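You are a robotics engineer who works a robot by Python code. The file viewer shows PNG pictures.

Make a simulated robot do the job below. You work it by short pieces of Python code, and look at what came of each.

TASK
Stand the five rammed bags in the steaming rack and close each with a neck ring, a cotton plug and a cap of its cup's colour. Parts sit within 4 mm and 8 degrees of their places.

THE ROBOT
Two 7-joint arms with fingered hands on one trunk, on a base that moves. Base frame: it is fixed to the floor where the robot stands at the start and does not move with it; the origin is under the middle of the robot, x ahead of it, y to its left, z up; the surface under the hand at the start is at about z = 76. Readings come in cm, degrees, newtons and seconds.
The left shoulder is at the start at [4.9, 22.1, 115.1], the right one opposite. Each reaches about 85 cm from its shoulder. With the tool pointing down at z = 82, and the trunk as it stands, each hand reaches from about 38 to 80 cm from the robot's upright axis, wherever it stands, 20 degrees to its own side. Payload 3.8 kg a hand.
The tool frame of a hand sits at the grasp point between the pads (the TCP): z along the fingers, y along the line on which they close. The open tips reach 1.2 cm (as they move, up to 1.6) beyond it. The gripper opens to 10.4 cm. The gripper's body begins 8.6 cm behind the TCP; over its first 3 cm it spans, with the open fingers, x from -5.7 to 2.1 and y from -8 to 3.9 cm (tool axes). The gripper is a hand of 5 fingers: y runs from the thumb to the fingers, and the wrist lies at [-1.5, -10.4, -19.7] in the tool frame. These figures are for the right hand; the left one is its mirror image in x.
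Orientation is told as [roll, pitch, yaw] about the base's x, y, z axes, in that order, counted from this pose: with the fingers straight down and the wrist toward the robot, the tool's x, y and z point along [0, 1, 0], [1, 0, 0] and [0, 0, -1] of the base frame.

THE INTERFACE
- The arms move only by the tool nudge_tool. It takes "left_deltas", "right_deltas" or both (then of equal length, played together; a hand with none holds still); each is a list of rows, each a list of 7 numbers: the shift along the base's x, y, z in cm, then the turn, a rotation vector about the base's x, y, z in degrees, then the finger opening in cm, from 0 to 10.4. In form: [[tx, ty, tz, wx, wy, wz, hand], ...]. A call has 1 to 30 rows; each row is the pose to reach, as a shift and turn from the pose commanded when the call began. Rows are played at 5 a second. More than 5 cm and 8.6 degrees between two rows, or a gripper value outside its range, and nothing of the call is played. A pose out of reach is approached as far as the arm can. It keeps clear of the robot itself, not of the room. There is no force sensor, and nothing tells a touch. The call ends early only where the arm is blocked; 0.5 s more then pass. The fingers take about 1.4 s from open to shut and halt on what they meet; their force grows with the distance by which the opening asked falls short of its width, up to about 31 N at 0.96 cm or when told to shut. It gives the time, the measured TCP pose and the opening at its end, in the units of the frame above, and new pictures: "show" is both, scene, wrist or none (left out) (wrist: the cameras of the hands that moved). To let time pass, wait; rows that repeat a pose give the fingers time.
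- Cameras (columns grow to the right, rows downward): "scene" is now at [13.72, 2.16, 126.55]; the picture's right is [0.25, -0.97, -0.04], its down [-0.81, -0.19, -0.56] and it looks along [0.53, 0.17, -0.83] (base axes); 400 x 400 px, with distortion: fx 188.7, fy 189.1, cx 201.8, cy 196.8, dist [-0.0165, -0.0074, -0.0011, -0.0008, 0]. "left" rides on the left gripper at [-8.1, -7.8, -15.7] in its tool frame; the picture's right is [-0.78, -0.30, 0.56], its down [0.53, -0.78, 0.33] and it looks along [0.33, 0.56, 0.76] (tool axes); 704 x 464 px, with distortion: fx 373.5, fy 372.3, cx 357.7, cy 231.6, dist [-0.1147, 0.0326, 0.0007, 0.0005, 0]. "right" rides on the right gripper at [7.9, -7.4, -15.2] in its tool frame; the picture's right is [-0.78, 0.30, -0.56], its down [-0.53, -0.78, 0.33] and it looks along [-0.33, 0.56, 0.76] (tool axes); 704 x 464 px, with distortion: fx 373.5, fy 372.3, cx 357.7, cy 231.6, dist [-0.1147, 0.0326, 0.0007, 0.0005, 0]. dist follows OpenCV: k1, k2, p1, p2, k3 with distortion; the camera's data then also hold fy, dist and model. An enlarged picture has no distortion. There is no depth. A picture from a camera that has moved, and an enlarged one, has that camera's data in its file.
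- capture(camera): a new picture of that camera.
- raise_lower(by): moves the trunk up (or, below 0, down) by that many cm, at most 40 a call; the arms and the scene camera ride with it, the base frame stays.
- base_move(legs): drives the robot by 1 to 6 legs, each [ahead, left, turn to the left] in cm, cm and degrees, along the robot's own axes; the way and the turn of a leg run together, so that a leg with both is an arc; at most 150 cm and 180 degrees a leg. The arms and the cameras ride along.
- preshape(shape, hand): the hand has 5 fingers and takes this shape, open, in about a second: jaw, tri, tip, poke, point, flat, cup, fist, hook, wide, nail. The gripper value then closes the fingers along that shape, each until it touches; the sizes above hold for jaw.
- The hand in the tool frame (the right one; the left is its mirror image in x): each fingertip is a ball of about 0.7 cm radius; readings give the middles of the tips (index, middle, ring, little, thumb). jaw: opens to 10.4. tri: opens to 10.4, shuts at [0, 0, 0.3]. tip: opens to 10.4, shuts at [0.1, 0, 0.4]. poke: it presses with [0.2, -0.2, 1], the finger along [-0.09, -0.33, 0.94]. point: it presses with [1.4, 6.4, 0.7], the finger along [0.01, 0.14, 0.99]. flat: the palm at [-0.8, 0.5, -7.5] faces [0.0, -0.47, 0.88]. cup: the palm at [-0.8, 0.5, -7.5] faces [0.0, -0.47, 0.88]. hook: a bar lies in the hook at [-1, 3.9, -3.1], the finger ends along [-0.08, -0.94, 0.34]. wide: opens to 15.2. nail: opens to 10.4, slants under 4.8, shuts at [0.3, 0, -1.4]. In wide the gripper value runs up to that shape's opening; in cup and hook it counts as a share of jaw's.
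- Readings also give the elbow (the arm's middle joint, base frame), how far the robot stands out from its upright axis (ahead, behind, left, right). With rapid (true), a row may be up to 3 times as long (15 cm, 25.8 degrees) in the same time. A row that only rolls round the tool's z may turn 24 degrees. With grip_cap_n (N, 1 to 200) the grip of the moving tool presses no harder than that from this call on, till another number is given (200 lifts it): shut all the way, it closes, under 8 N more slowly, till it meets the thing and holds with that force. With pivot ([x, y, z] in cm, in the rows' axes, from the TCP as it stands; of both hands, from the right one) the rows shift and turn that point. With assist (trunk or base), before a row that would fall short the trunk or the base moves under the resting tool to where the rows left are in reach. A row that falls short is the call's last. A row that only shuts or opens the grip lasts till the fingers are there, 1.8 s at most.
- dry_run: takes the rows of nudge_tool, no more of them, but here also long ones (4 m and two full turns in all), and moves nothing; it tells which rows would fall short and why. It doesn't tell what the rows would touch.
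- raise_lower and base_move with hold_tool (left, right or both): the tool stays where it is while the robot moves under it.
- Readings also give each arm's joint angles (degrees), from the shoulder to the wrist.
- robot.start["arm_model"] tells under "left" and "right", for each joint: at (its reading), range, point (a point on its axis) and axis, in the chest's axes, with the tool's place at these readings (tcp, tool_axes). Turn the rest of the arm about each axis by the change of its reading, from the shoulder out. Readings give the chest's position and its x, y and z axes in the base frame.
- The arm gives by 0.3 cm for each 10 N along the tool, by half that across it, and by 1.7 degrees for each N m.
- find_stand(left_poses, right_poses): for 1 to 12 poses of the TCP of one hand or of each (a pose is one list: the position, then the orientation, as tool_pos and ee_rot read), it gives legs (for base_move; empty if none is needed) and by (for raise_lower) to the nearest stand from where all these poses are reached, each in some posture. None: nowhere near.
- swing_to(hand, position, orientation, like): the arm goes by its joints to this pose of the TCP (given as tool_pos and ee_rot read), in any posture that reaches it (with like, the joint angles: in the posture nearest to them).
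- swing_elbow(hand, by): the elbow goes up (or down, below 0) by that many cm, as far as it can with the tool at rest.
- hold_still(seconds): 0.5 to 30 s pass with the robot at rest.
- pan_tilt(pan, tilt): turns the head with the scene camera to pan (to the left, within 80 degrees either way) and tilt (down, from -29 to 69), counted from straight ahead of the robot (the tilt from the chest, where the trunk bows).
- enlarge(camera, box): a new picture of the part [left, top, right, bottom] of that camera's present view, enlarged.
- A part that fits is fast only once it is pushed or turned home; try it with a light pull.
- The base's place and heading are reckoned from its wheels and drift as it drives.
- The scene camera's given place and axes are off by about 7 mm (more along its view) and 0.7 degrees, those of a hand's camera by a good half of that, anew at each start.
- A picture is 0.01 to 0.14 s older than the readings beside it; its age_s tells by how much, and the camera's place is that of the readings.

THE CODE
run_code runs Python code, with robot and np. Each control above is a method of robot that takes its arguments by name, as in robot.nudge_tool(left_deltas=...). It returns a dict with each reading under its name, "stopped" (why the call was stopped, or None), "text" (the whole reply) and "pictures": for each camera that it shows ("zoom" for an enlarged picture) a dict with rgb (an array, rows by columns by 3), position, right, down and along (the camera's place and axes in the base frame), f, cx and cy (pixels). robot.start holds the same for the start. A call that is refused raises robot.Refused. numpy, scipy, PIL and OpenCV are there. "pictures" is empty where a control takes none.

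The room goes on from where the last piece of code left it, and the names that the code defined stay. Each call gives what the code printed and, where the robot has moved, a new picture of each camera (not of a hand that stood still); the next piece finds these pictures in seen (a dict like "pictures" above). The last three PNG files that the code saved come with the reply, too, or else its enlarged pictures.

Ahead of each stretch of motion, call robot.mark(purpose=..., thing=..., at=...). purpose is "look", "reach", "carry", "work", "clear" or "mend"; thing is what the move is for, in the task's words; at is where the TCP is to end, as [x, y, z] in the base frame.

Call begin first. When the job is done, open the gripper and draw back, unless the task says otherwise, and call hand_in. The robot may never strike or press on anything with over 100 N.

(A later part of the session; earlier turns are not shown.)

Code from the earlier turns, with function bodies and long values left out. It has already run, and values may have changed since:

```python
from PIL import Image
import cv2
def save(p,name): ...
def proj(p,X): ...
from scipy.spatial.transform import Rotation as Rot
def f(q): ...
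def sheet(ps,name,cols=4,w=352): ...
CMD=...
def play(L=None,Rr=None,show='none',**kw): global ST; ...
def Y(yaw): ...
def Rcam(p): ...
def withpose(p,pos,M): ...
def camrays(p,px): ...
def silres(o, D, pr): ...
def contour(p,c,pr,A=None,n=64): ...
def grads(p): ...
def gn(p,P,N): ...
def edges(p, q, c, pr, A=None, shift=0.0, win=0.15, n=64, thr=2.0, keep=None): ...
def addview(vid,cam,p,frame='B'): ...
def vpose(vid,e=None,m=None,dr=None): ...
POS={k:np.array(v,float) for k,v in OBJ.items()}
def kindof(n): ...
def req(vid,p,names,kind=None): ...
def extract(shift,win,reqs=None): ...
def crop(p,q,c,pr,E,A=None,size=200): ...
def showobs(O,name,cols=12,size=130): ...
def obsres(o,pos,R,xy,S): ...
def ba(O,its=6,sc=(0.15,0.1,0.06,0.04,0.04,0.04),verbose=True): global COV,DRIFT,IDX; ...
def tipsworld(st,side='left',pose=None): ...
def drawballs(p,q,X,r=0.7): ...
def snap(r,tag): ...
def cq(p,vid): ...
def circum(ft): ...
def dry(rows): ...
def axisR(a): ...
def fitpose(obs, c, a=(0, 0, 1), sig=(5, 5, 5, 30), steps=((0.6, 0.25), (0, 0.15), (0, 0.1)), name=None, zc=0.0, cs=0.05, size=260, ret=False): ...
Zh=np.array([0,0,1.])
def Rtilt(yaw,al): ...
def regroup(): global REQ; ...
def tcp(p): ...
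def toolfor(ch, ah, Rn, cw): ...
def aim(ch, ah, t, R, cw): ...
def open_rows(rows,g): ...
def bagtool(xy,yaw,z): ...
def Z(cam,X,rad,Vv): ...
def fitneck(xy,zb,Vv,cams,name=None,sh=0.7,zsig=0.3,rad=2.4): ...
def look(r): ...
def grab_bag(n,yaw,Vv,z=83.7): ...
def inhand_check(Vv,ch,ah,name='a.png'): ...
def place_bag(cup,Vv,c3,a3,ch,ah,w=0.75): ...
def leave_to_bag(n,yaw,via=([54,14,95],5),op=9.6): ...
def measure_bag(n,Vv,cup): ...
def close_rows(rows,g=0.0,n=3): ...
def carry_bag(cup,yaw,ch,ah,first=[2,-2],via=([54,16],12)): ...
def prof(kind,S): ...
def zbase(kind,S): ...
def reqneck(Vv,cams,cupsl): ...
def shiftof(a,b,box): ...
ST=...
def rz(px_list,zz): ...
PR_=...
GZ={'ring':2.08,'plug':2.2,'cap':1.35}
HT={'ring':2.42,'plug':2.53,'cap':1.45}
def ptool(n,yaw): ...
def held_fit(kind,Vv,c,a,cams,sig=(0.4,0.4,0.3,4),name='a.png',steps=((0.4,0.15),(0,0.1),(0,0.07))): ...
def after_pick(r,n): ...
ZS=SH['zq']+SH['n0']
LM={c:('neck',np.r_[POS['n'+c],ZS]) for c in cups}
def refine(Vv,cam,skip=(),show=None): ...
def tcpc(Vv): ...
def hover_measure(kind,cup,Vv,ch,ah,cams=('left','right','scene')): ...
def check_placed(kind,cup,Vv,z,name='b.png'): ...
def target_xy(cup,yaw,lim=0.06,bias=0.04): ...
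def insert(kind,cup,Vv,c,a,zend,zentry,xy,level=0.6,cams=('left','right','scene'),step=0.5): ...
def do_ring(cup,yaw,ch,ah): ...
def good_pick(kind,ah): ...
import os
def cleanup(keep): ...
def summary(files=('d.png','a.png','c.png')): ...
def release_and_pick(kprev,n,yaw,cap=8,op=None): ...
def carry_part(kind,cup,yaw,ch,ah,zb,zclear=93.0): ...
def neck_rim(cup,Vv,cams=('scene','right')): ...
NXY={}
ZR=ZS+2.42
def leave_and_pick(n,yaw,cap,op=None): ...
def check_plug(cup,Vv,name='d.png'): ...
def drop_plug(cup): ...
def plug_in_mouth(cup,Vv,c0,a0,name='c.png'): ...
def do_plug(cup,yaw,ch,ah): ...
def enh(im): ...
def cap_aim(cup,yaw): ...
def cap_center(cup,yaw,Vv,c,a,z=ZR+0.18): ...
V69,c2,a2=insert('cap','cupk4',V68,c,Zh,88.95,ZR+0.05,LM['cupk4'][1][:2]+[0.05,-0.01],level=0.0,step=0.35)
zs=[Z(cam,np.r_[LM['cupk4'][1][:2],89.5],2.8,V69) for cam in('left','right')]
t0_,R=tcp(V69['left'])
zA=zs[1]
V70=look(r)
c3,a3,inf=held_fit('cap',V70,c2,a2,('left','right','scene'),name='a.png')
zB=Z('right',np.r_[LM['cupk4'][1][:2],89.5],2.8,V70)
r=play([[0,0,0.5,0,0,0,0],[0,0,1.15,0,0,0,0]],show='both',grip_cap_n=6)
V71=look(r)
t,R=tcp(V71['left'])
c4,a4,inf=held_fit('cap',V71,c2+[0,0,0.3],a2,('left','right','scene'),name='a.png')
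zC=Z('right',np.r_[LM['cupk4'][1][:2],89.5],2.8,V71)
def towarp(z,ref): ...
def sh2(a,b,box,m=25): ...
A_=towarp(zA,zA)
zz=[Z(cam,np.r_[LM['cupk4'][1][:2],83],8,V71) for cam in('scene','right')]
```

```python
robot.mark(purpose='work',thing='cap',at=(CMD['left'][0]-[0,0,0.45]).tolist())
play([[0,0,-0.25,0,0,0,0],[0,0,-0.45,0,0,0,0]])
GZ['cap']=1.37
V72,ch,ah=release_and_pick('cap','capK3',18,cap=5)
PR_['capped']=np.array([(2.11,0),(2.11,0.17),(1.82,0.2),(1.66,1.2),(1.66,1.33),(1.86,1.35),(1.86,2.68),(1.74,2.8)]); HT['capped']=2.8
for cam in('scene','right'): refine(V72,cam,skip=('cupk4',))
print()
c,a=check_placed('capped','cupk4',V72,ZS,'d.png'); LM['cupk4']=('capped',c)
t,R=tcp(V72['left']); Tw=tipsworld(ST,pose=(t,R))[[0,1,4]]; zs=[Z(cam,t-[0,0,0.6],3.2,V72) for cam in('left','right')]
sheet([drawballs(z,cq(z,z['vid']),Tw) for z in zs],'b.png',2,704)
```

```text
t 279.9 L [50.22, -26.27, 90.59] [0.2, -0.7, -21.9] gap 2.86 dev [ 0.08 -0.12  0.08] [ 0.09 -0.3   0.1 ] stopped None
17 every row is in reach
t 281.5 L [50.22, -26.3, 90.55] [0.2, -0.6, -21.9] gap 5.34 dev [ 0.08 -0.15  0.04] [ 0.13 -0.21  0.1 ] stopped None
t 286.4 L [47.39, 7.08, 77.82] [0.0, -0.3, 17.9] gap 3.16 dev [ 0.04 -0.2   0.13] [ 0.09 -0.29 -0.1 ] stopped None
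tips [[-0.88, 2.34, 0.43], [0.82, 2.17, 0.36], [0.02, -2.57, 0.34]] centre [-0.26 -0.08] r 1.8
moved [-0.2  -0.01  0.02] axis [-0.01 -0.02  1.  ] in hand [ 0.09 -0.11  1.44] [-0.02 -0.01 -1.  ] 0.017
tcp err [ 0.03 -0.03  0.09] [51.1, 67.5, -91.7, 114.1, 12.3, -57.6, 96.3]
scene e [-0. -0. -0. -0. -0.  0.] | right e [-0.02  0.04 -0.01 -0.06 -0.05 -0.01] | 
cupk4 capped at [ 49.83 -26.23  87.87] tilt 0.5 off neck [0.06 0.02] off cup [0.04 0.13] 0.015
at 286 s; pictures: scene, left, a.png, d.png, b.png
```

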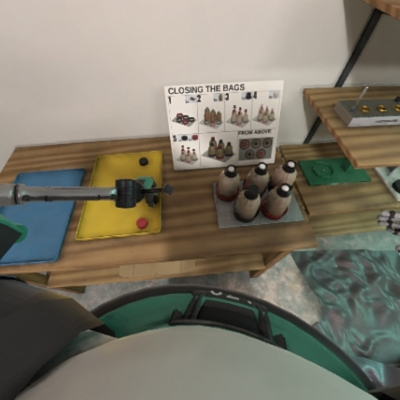

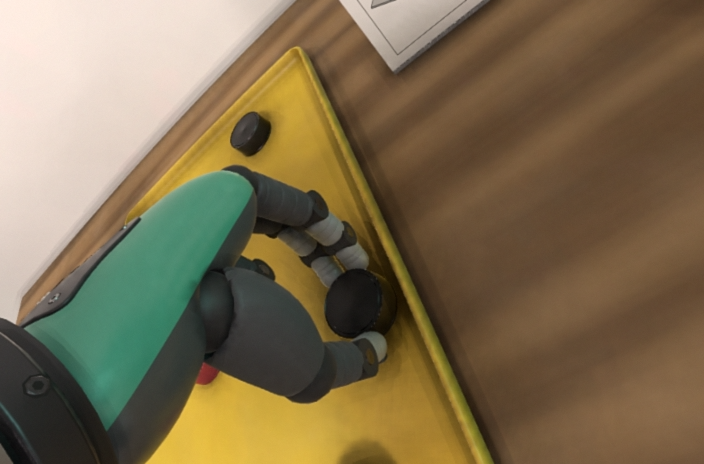

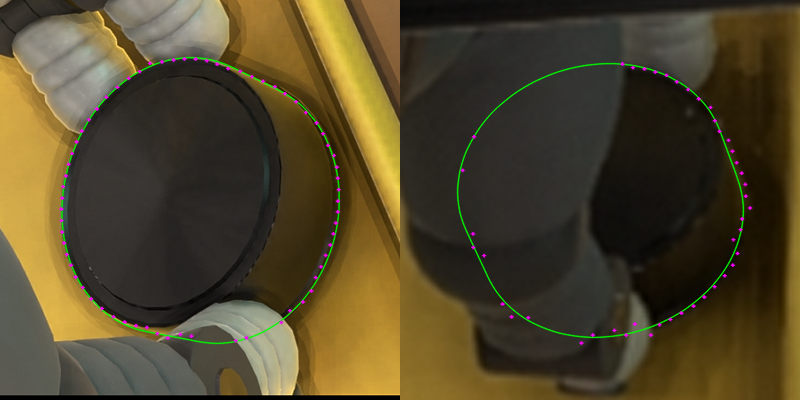

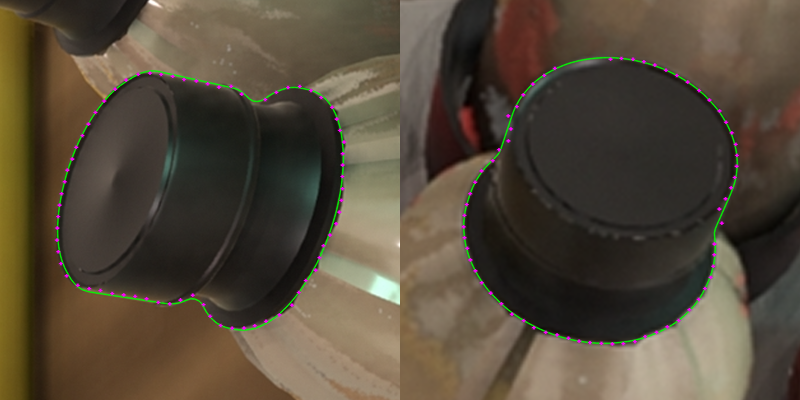

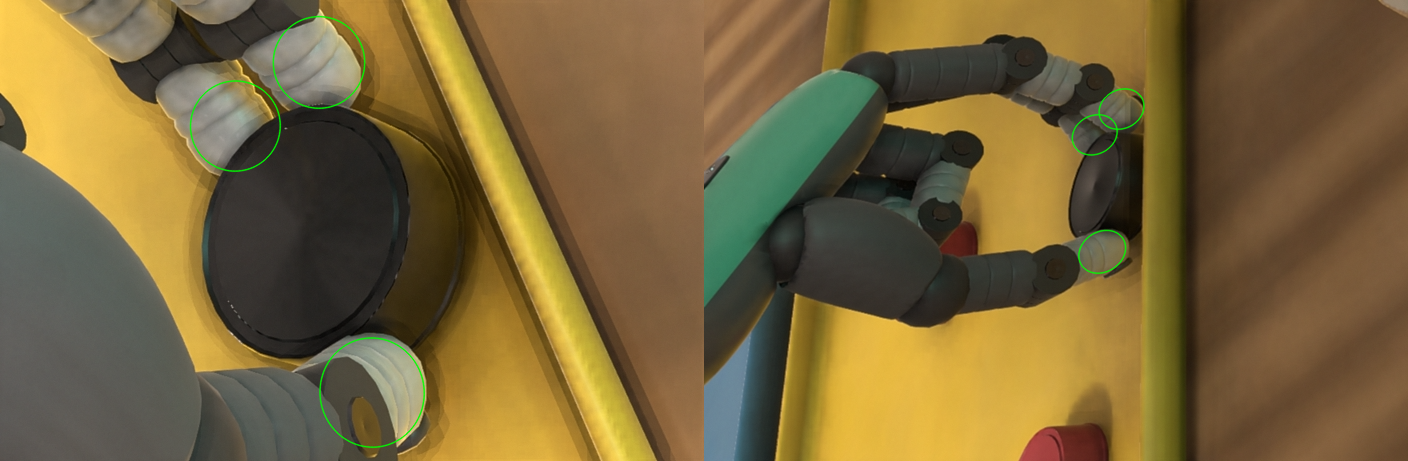

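```python
def lift_check(cup,ch):
    robot.mark(purpose='carry',thing='cap',at=[*LM[cup][1][:2],90.5])
    r=play([[0,0,0.4,0,0,0,0],[0,0,1.1,0,0,0,0],[0,0,1.9,0,0,0,0],[0,0,2.4,0,0,0,0]],show='both'); Vv=look(r); t,R=tcp(Vv['left']); print(np.array(r['left_fingertips'])[[0,1,4]].tolist(),circum(r['left_fingertips']))
    c,a,inf=held_fit('cap',Vv,t+R@ch,Zh,('left','right'),name='a.png'); print(R.T@(c-t),R.T@a,inf['med'])
    zs=[Z(cam,t-[0,0,0.6],3.2,Vv) for cam in('left','right')]; sheet(zs,'b.png',2,704); return Vv,R.T@(c-t),R.T@a
V73,ch,ah=lift_check('cupk3',ch)
```

```text
t 287.6 L [47.37, 6.97, 80.21] [0.0, -0.3, 17.9] gap 3.12 dev [ 0.02 -0.31  0.12] [ 0.09 -0.29 -0.1 ] stopped None
[[-0.88, 2.21, 0.38], [0.82, 2.17, 0.36], [0.02, -2.57, 0.34]] (array([-0.08, -0.11]), np.float64(2.45731423492891))
[ 0.2  -0.03  1.59] [-0.01  0.03 -1.  ] 0.017
at 288 s; pictures: scene, left, a.png, b.png
```

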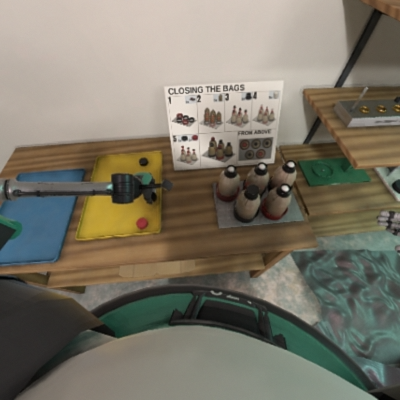

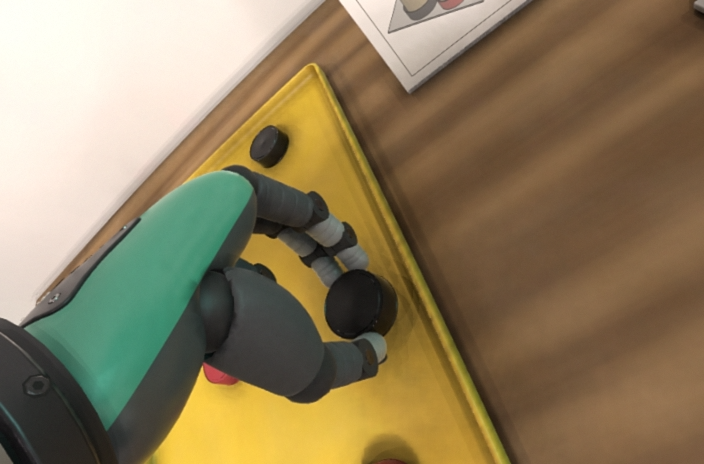

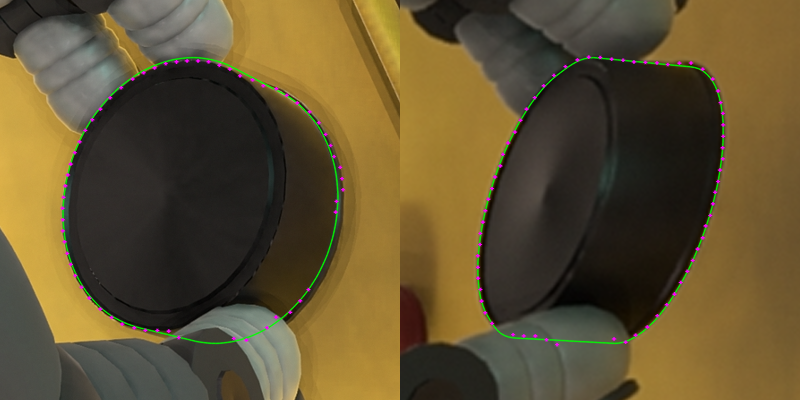

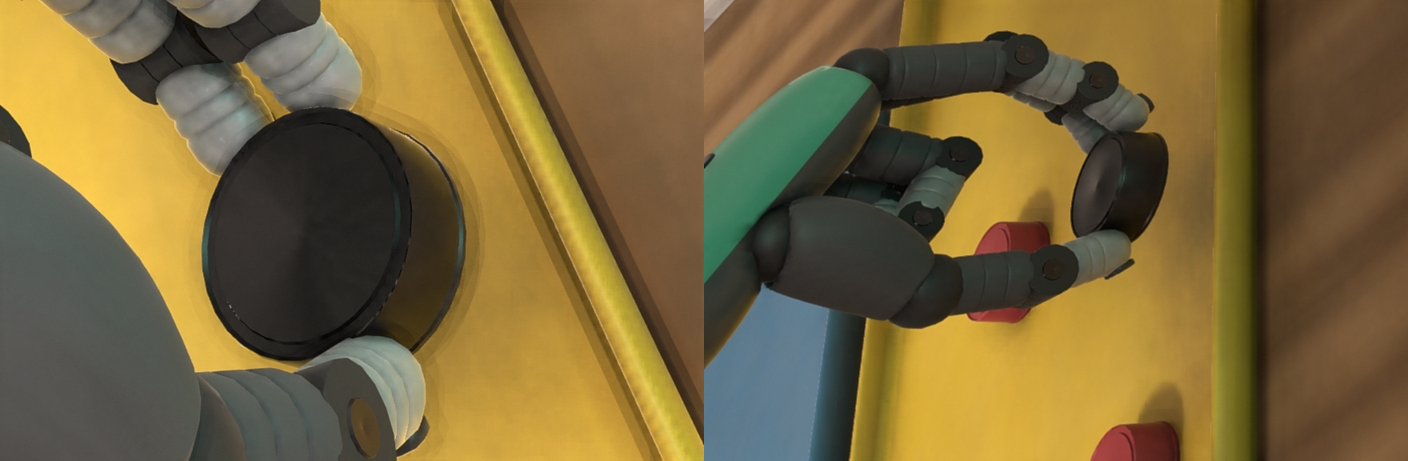

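```python
def held_ok(exp):
    cc_,rad=circum(ST['left_fingertips']); print('r',rad-0.7); assert abs(rad-0.7-exp)<0.2 and ST['left_finger_gap']>1.5
ch=np.array([0.05,-0.15,1.5]); ah=-Zh
V74=carry_part('cap','cupk3',-25,ch,ah,ZR+0.5,zclear=93.6); held_ok(1.75)
c,a,inf=hover_measure('cap','cupk3',V74,ch,ah)
```

```text
18 every row is in reach
t 292.0 L [62.87, -38.04, 92.33] [-0.2, -0.1, -25.1] gap 3.11 dev [ 0.1  -0.43  0.04] [-0.22 -0.01 -0.1 ] stopped None
[[-0.88, 2.21, 0.38], [0.82, 2.17, 0.36], [0.02, -2.57, 0.34]] [75.4, -5.6, -85.8, 57.0, 46.2, -57.0, 46.2]
r 1.75731423492891
right e [-0.02  0.03 -0.02 -0.05 -0.06 -0.01] | scene e [ 0.   -0.01  0.   -0.    0.   -0.01] | 
pred [ 62.89 -37.93  90.8 ] fit [ 62.75 -37.88  90.87] axis [ 0.01 -0.01  1.  ] target [ 62.74 -37.65  87.87] off [ 0.01 -0.23  2.99] in hand [ 0.03 -0.29  1.44] [-0.01  0.02 -1.  ] 0.028 [0.02 0.02 0.02 0.63 0.69]
at 292 s; pictures: scene, left, b.png, a.png
```

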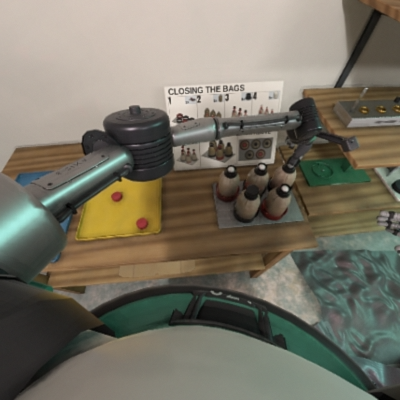

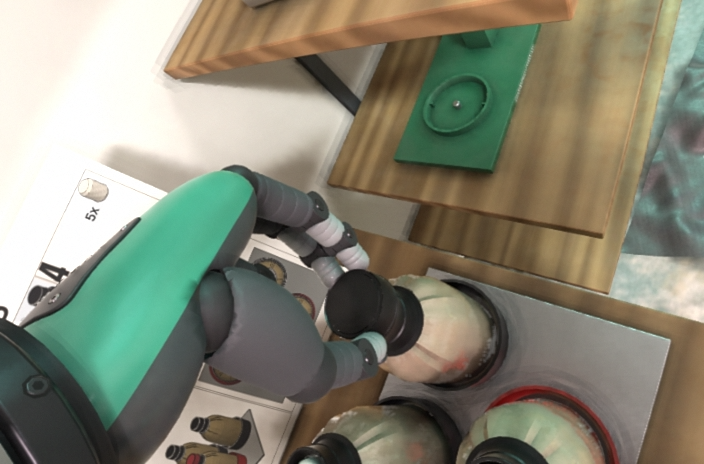

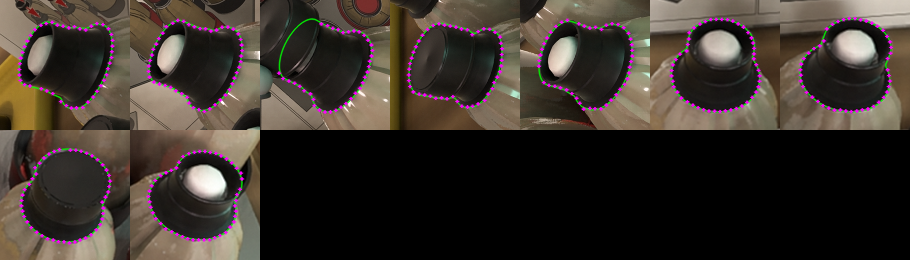

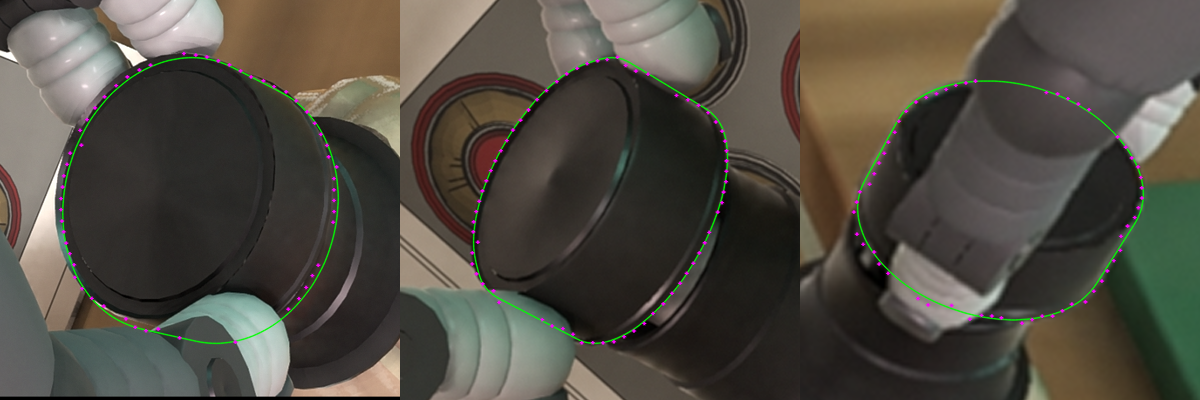

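```python
def cap_on(cup,yaw,Vv,c,a):
    c2,a2,inf=held_fit('cap',Vv,c,a,('right','scene'),sig=(0.1,0.1,0.1,2),steps=((0,0.1),(0,0.07))); print('static cams',c2,a2); c=(c+c2)/2; a=(a+a2)/2
    t,R=tcp(Vv['left']); ch=R.T@(c-t); ah=R.T@a; al=0.4*a+0.6*Zh; al/=np.linalg.norm(al); ring=LM[cup][1][:2]; fin=0.35*ring+0.65*NXY[cup]
    rows=[]
    for xy,z in((ring,ZR+0.3),(ring,ZR+0.0),(ring,ZR-0.3),(0.5*(ring+fin),ZR-0.65),(fin,ZR-1.0),(fin,88.95)):
        p1,R1=aim(ch,R.T@al,t,R,np.r_[xy,z]); rows.append(np.r_[p1-CMD['left'][0],Rot.from_matrix(R1@CMD['left'][1].T).as_rotvec(degrees=True),0])
    robot.mark(purpose='carry',thing='cap',at=p1.tolist())
    r=play(rows,show='both'); Vn=look(r); t,R=tcp(Vn['left']); print(np.array(r['left_fingertips'])[[0,1,4]].tolist(),'pred',t+R@ch)
    refine(Vn,'right',skip=(cup,))
    c2,a2,inf=held_fit('capped',Vn,np.r_[fin,ZS],Zh,('left','right','scene'),sig=(0.3,0.3,0.3,3),name='c.png',steps=((0.2,0.15),(0,0.1),(0,0.07))); print('\ncapped',c2,a2,c2[:2]-NXY[cup],inf['med'])
    zA=Z('right',np.r_[NXY[cup],88],3.6,Vn); save(zA,'b.png'); os.path.exists('a.png') and os.remove('a.png')
    return Vn,zA,(t+R@ch)[2]
V75,zA,zb_=cap_on('cupk3',-25,V74,c,a)
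```

```text
static cams [ 62.71 -37.89  90.87] [ 0.01 -0.01  1.  ]
t 293.6 L [62.89, -37.73, 90.77] [-0.3, -0.6, -25.1] gap 3.12 dev [-0.01 -0.29  0.4 ] [-0.23 -0.17 -0.1 ] stopped None
[[-0.86, 2.35, 0.37], [0.82, 2.17, 0.36], [-0.01, -2.4, 0.29]] pred [ 62.66 -37.51  89.2 ]
right e [-0.02  0.04 -0.01 -0.06 -0.05 -0.03] | 
capped [ 62.78 -37.58  87.91] [-0.   -0.01  1.  ] [-0.15  0.18] 0.026
at 294 s; pictures: scene, left, c.png, b.png
```

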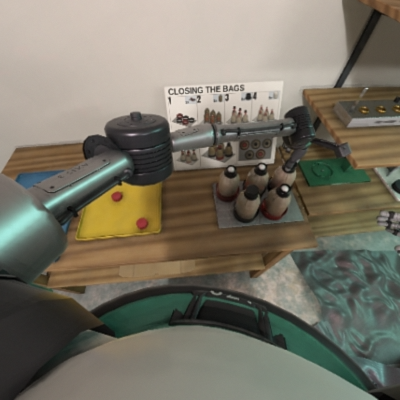

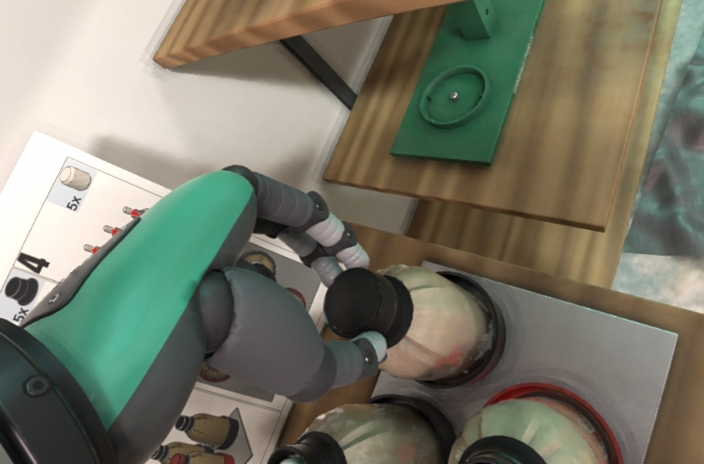

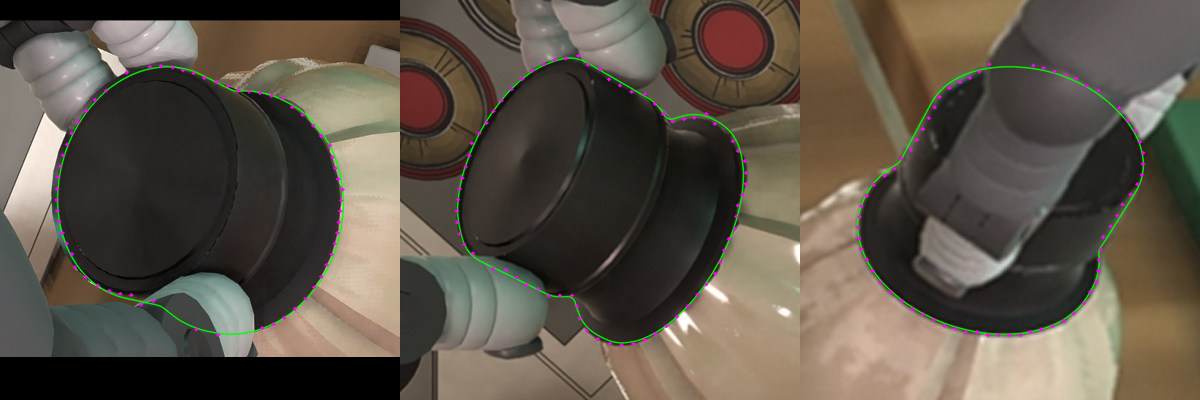

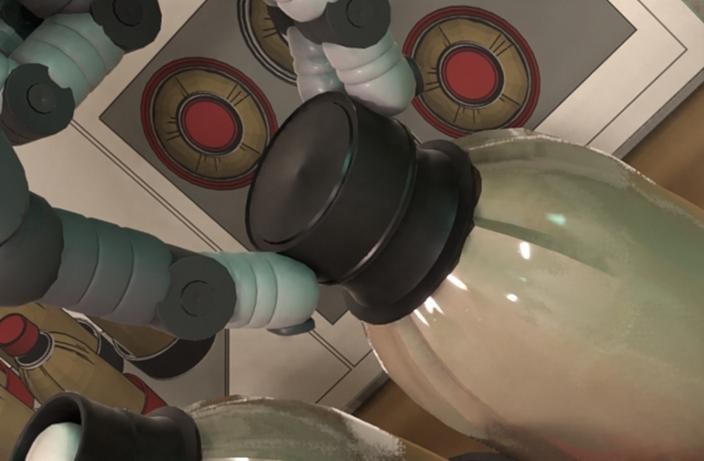

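```python
def press_pull(cup,zA,lat=(0,0),down=0.4,up=0.72):
    robot.mark(purpose='work',thing='cap',at=(CMD['left'][0]-[0,0,down]).tolist())
    x,y=lat
    rows=[[x*0.6,y*0.6,-down*0.5,0,0,0,0],[x,y,-down,0,0,0,0],[x,y,-down,0,0,0,0],[x,y,0.15,0,0,0,0],[x,y,up,0,0,0,0]]
    r=play(rows,show='both',grip_cap_n=10); Vn=look(r); print(np.array(r['left_fingertips'])[[0,1,4]].tolist())
    zC=Z('right',np.r_[NXY[cup],88],3.6,Vn); A_=towarp(zA,zA); B_=towarp(zC,zA); q=cq(zA,zA['vid']); out={}
    s=zA['f']/((np.r_[NXY[cup],88]-zA['position'])@zA['along']); upv=np.diff(proj(q,[np.r_[NXY[cup],88],np.r_[NXY[cup],89]]),axis=0)[0]
    az=(q['position']-np.r_[NXY[cup],88])[:2]; az/=np.linalg.norm(az)
    for k,X,hh in(('cap',np.r_[NXY[cup]+az*1.2,90.6],32),('flange',np.r_[NXY[cup]+az*2.0,87.9],24),('bag',np.r_[NXY[cup]+az*3.0,86.0],38)):
        u,v=proj(q,X)[0].astype(int)
        try: d=sh2(A_,B_,(u-hh,v-hh,u+hh,v+hh),22); out[k]=(d,round(float(np.array(d[:2])@upv/(upv@upv)),2))
        except Exception as e: out[k]='?'
    print(out,'camera moved',zC['position']-zA['position'])
    Image.fromarray(np.hstack([A_,B_])).save('b.png')
    refine(Vn,'right',skip=(cup,)); refine(Vn,'scene',skip=(cup,))
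    c2,a2,inf=held_fit('capped',Vn,np.r_[NXY[cup],ZS+0.25],Zh,('left','right','scene'),sig=(0.3,0.3,0.3,3),name='c.png',steps=((0.35,0.15),(0,0.1),(0,0.07))); print('\ncapped',c2,a2,'off cup',c2[:2]-POS[cup],inf['med'])
    return Vn,c2,a2
V76,c2,a2=press_pull('cupk3',zA,lat=(0.08,-0.12),down=0.35,up=0.78)
```

```text
t 295.2 L [63.15, -37.8, 90.97] [-0.2, -0.3, -25.1] gap 3.12 dev [ 0.17 -0.24 -0.18] [-0.01  0.06 -0.1 ] stopped None
[[-0.87, 2.13, 0.37], [0.79, 2.11, 0.41], [0.02, -2.55, 0.26]]
{'cap': ((-9, -8, 0.96), 0.27), 'flange': ((-8, -8, 1.0), 0.25), 'bag': ((-6, -7, 0.94), 0.2)} camera moved [0.06 0.01 0.01]
right e [-0.02  0.03 -0.01 -0.05 -0.05 -0.01] | scene e [-0.   -0.    0.01 -0.01  0.   -0.01] | 
capped [ 62.91 -37.64  88.14] [-0.01 -0.01  1.  ] off cup [0.02 0.22] 0.03
at 295 s; pictures: scene, left, b.png, c.png
```

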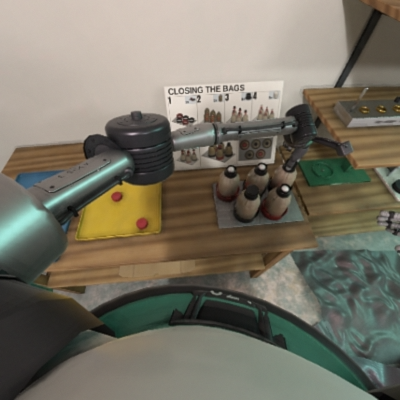

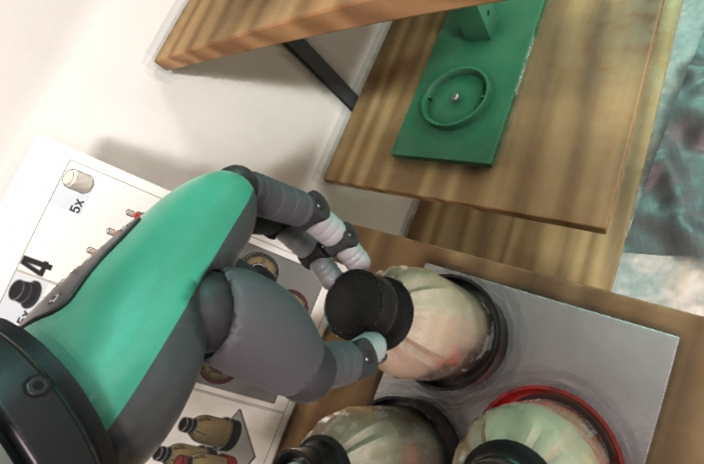

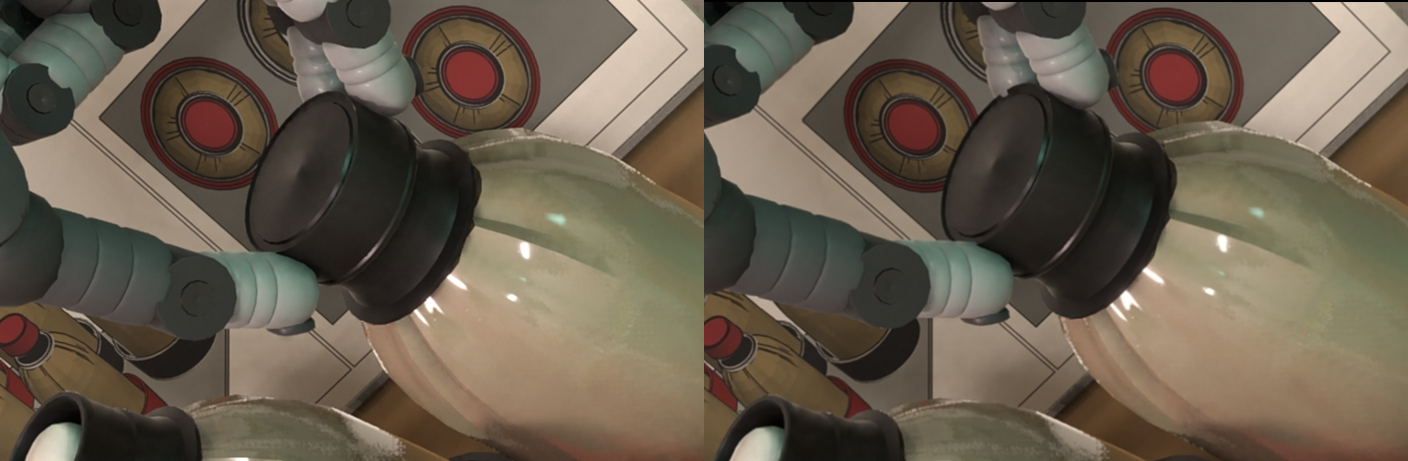

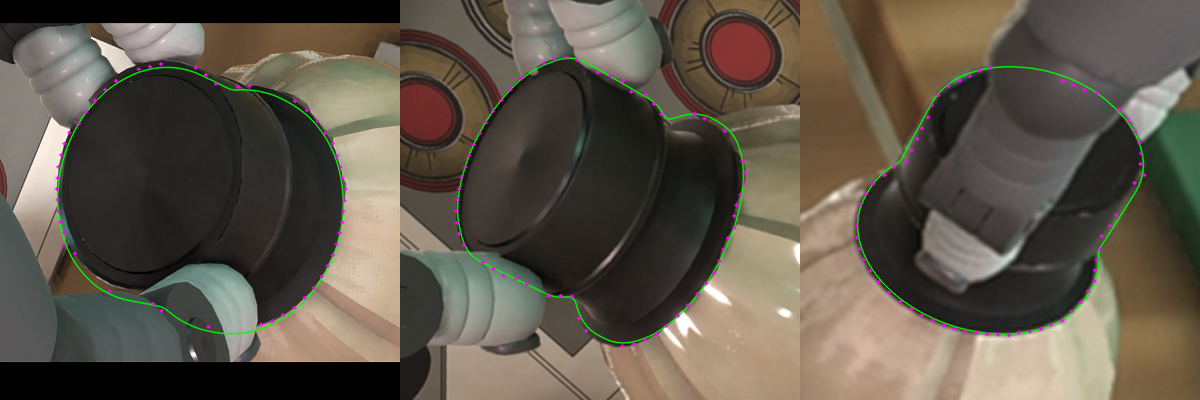

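```python
def set_down(cup,c2,gain=0.65):
    d=(POS[cup]-c2[:2])*gain; dz=-(c2[2]-ZS)-0.2
    if np.linalg.norm(d)<0.06: d=d*0
    robot.mark(purpose='work',thing='cap',at=(CMD['left'][0]+np.r_[d,dz]).tolist())
    play([[*d,dz*0.25,0,0,0,0],[*d,dz,0,0,0,0]])
def check_capped(cup,Vv):
    for cam in('scene','right'): refine(Vv,cam,skip=(cup,))
    print(); c,a=check_placed('capped',cup,Vv,ZS,'d.png'); LM[cup]=('capped',c)
def grip_pics(Vv):
    t,R=tcp(Vv['left']); Tw=tipsworld(ST,pose=(t,R))[[0,1,4]]; zs=[Z(cam,t-[0,0,0.6],3.2,Vv) for cam in('left','right')]
    sheet([drawballs(z,cq(z,z['vid']),Tw) for z in zs],'b.png',2,704)
set_down('cupk3',c2)
GZ['cap']=1.33
V77,ch,ah=release_and_pick('cap','capR2',-36,cap=5,op=5.1); check_capped('cupk3',V77); grip_pics(V77)
```

```text
t 296.6 L [63.04, -37.76, 90.55] [-0.2, -0.5, -24.9] gap 3.12 dev [ 0.08 -0.06 -0.13] [-0.1  -0.12  0.1 ] stopped None
21 every row is in reach
t 298.2 L [63.03, -37.67, 90.76] [-0.2, -0.4, -24.9] gap 5.36 dev [0.07 0.03 0.08] [-0.05 -0.03  0.1 ] stopped None
t 303.9 L [37.44, 7.54, 77.69] [0.0, -0.5, -36.1] gap 2.92 dev [-0.09 -0.11  0.04] [-0.29 -0.4  -0.1 ] stopped None
tips [[-0.92, 2.21, 0.56], [0.88, 2.24, 0.4], [-0.01, -2.55, 0.26]] centre [ 0.02 -0.08] r 1.77
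moved [-0.09  0.28 -0.01] axis [-0.01 -0.02  1.  ] in hand [ 0.1  -0.18  1.26] [-0.02  0.01 -1.  ] 0.034
tcp err [ 0.07  0.05 -0.08] [48.7, 86.2, -97.6, 118.8, 27.5, -12.6, 35.4]
scene e [-0.   -0.    0.01 -0.   -0.   -0.01] | right e [-0.02  0.04 -0.01 -0.06 -0.06 -0.02] | 
cupk3 capped at [ 62.83 -37.79  87.9 ] tilt 0.7 off neck [-0.13 -0.03] off cup [-0.06  0.07] 0.018
at 304 s; pictures: scene, left, a.png, d.png, b.png
```

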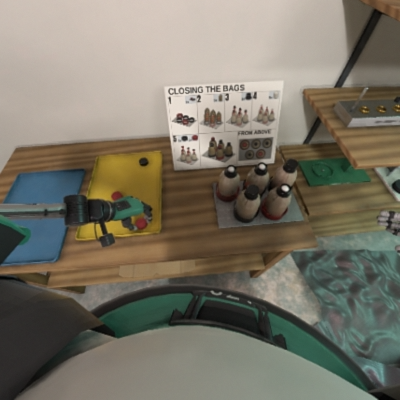

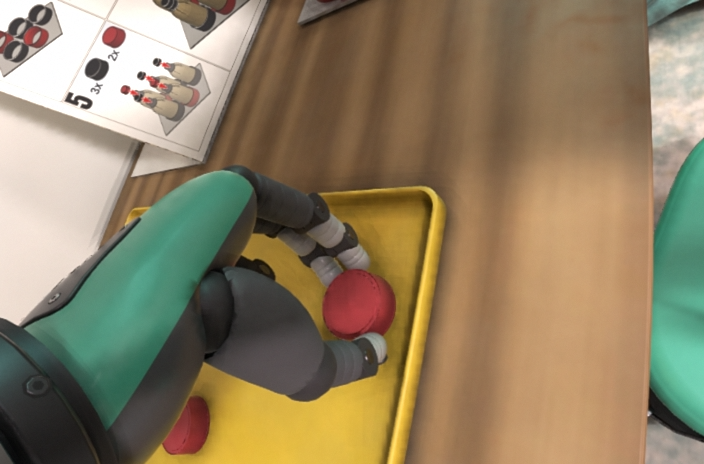

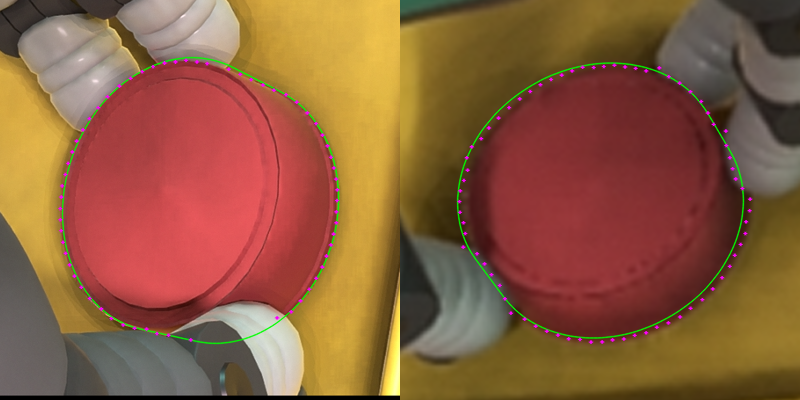

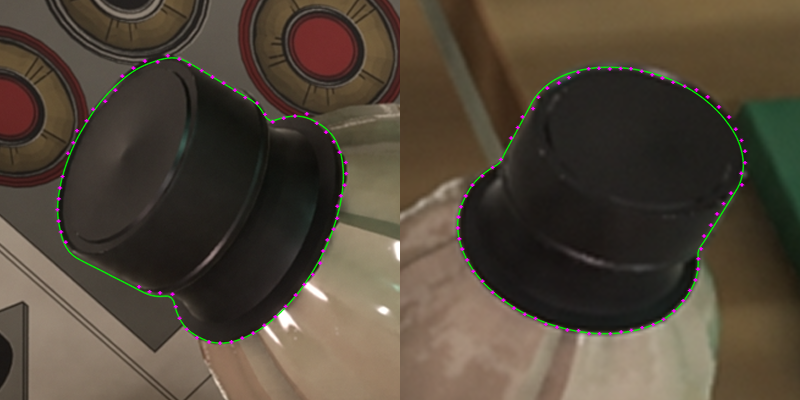

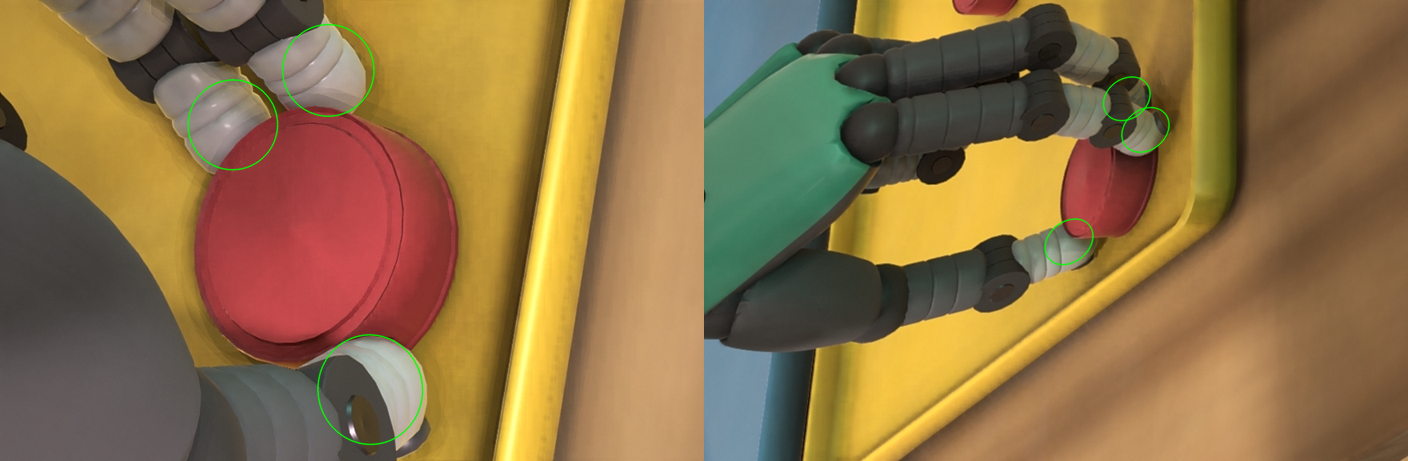

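```python
def cap_trip(cup,yaw,ch):
    Vv=carry_part('cap',cup,yaw,ch,-Zh,ZR+0.5,zclear=93.6); held_ok(1.75)
    c,a,inf=hover_measure('cap',cup,Vv,ch,-Zh)
    assert inf['med']<0.04 and np.linalg.norm((c-LM[cup][1])[:2])<0.5 and a[2]>0.997
    os.replace('a.png','d.png')
    return cap_on(cup,yaw,Vv,c,a)
OFF=np.array([-0.05,0.2,0.0])
V78,zA,zb_=cap_trip('cupr5',-30,ch)
```

```text
18 every row is in reach
t 307.9 L [52.76, -35.75, 91.91] [0.2, -0.2, -30.1] gap 2.96 dev [-0.02 -0.04 -0.14] [ 0.07 -0.27 -0.1 ] stopped None
[[-0.92, 2.21, 0.56], [0.9, 2.18, 0.38], [-0.12, -2.45, 0.32]] [72.5, 8.4, -88.7, 89.3, 38.7, -65.9, 57.8]
r 1.7123427859693872
left e [ 0.01  0.    0.   -0.    0.01  0.  ] | right e [-0.03  0.04 -0.01 -0.06 -0.06 -0.01] | scene e [-0.01  0.    0.   -0.   -0.01  0.  ] | 
pred [ 52.7  -35.61  90.61] fit [ 52.73 -35.57  90.47] axis [-0.02 -0.02  1.  ] target [ 52.73 -35.74  87.92] off [0.   0.16 2.55] in hand [ 0.14 -0.17  1.4 ] [-0.03  0.   -1.  ] 0.021 [0.02 0.02 0.01 0.66 0.94]
static cams [ 52.72 -35.58  90.47] [-0.01 -0.03  1.  ]
t 309.3 L [52.8, -35.9, 90.66] [-0.5, -0.2, -30.1] gap 3.12 dev [ 0.01 -0.08  0.13] [ 0.06 -0.17 -0.1 ] stopped None
[[-0.92, 2.21, 0.56], [0.89, 2.15, 0.28], [-0.12, -2.45, 0.32]] pred [ 52.65 -35.93  89.14]
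right e [-0.02  0.04 -0.01 -0.07 -0.06 -0.01] | 
capped [ 52.65 -35.81  87.93] [-0.01  0.    1.  ] [-0.07 -0.12] 0.02
at 309 s; pictures: scene, left, d.png, c.png, b.png
```

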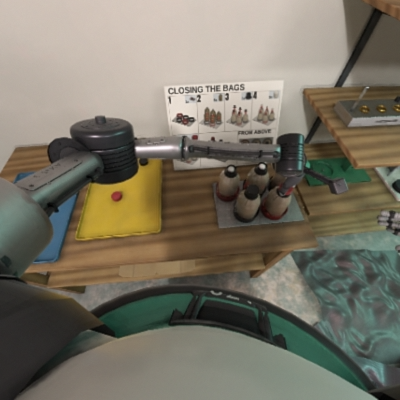

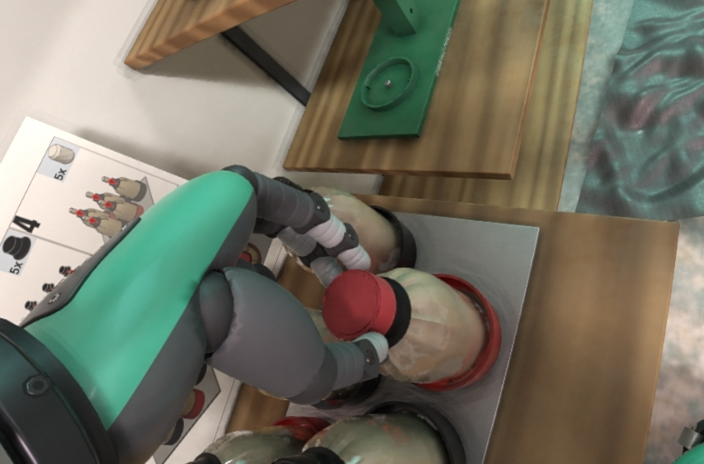

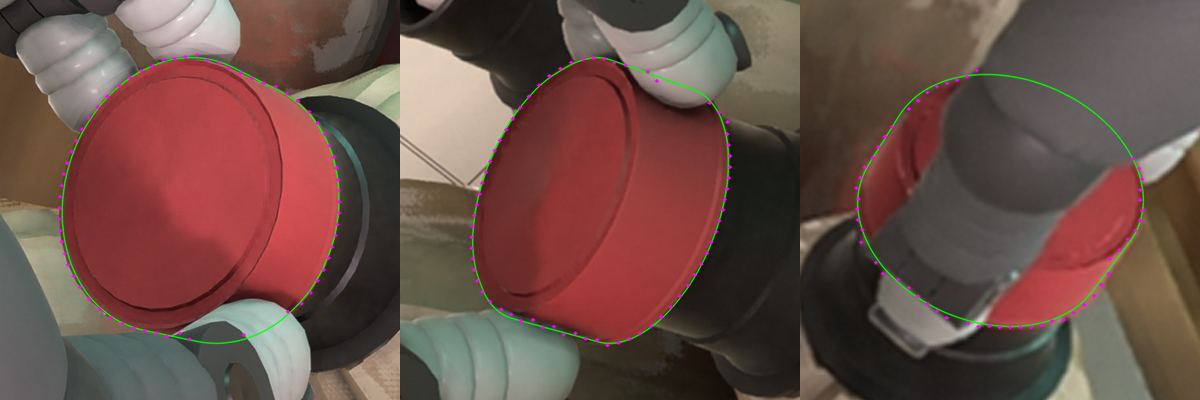

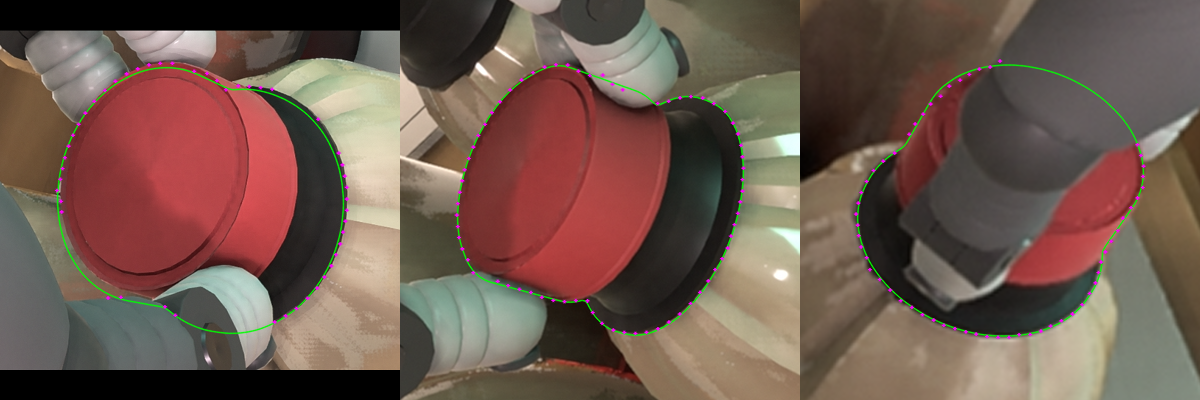

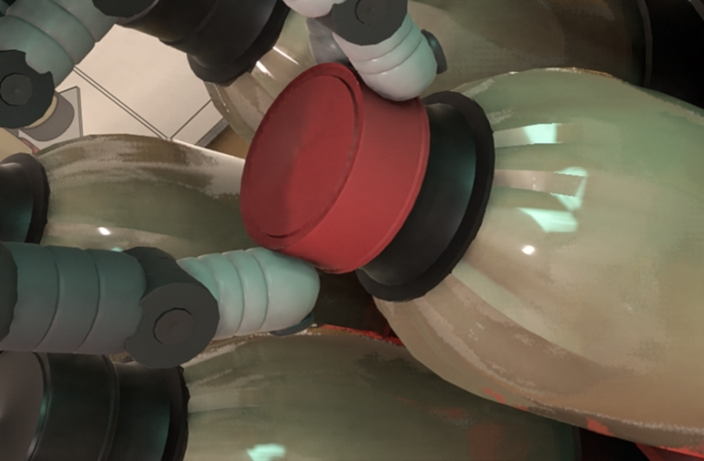

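```python
V79,c2,a2=press_pull('cupr5',zA,lat=(0.05,0.06),down=0.5,up=0.6)
```

```text
t 310.7 L [52.98, -35.66, 90.78] [-0.4, -0.2, -30.0] gap 3.05 dev [ 0.14  0.1  -0.35] [ 0.15 -0.22  0.  ] stopped None
[[-0.85, 2.11, 0.4], [0.89, 2.15, 0.28], [-0.04, -2.53, 0.33]]
{'cap': ((-21, -10, 0.95), 0.5), 'flange': ((-14, -10, 1.0), 0.35), 'bag': ((-8, -8, 0.98), 0.22)} camera moved [0.03 0.   0.  ]
right e [-0.02  0.03 -0.   -0.06 -0.05 -0.01] | scene e [-0.   -0.    0.01 -0.   -0.   -0.  ] | 
capped [ 52.91 -35.6   88.1 ] [-0.    0.01  1.  ] off cup [0.07 0.21] 0.021
at 311 s; pictures: scene, b.png, c.png
```

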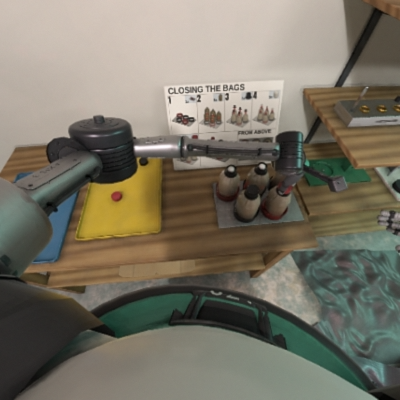

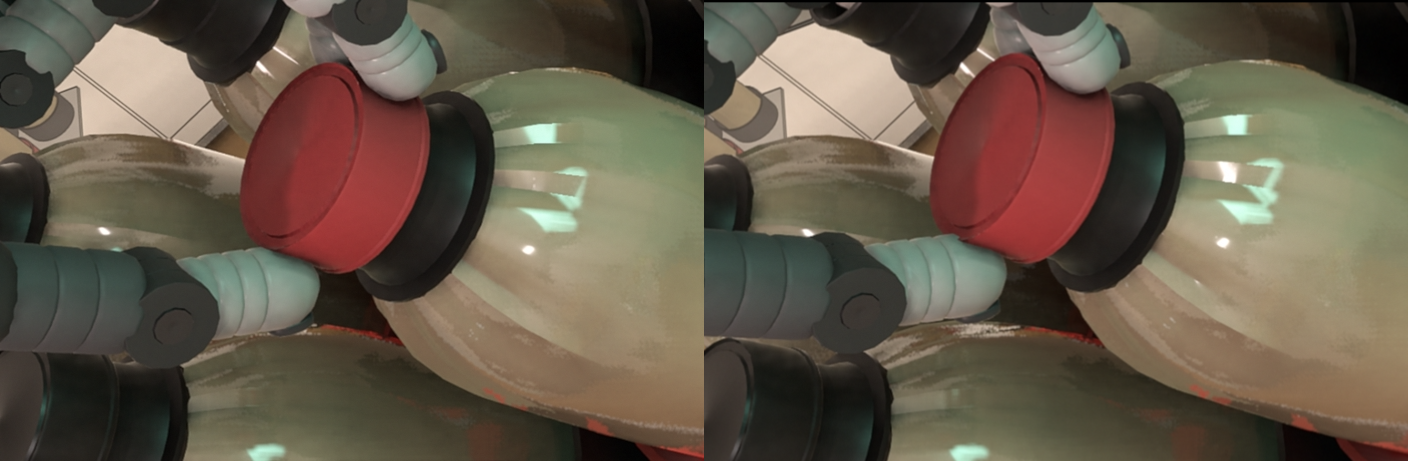

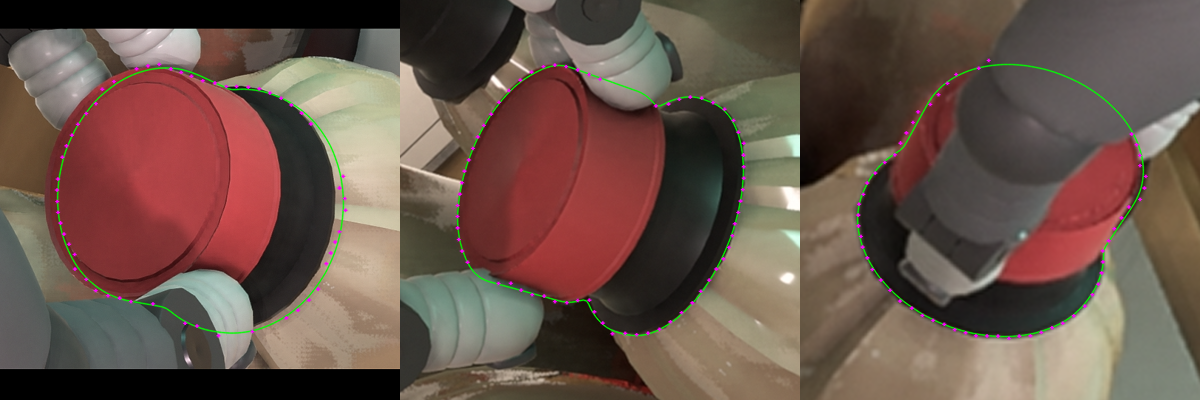

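```python
def compare(cup,zA,Vn):
    zC=Z('right',np.r_[NXY[cup],88],3.6,Vn); A_=towarp(zA,zA); B_=towarp(zC,zA); q=cq(zA,zA['vid']); out={}
    upv=np.diff(proj(q,[np.r_[NXY[cup],88],np.r_[NXY[cup],89]]),axis=0)[0]; az=(q['position']-np.r_[NXY[cup],88])[:2]; az/=np.linalg.norm(az)
    for k,X,hh in(('cap',np.r_[NXY[cup]+az*1.8,89.3],28),('flange',np.r_[NXY[cup]+az*2.0,87.9],24),('bag',np.r_[NXY[cup]+az*3.0,86.0],38)):
        u,v=proj(q,X)[0].astype(int)
        try: d=sh2(A_,B_,(u-hh,v-hh,u+hh,v+hh),40); out[k]=(d,round(float(np.array(d[:2])@upv/(upv@upv)),2))
        except Exception as e: out[k]='?'
    print(out,'up',upv); Image.fromarray(np.hstack([A_,B_])).save('b.png')
robot.mark(purpose='work',thing='cap',at=(CMD['left'][0]+[0,0,0.3]).tolist())
r=play([[-0.05,-0.12,0.3,0,0,0,0]],show='both'); V80=look(r); compare('cupr5',zA,V80)
refine(V80,'right',skip=('cupr5',)); refine(V80,'scene',skip=('cupr5',))
c2,a2,inf=held_fit('capped',V80,np.r_[NXY['cupr5'],ZS+0.5],Zh,('right','scene'),sig=(0.3,0.3,0.3,3),name='c.png',steps=((0.35,0.15),(0,0.1),(0,0.07))); print('\ncapped',c2,a2,'off cup',c2[:2]-POS['cupr5'],inf['med'])
```

```text
t 311.2 L [52.91, -35.96, 91.16] [-0.4, -0.2, -30.0] gap 3.03 dev [ 0.12 -0.08 -0.27] [ 0.15 -0.22  0.  ] stopped None
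{'cap': ((-30, -14, 1.0), 0.71), 'flange': ((-24, -14, 1.0), 0.59), 'bag': ((-19, -13, 0.99), 0.48)} up [-44.05 -14.09]
right e [-0.02  0.04 -0.   -0.06 -0.05 -0.02] | scene e [-0.   -0.    0.01 -0.   -0.01 -0.01] | 
capped [ 52.85 -35.76  88.46] [-0.01 -0.01  1.  ] off cup [0.01 0.06] 0.02
at 312 s; pictures: scene, left, b.png, c.png
```

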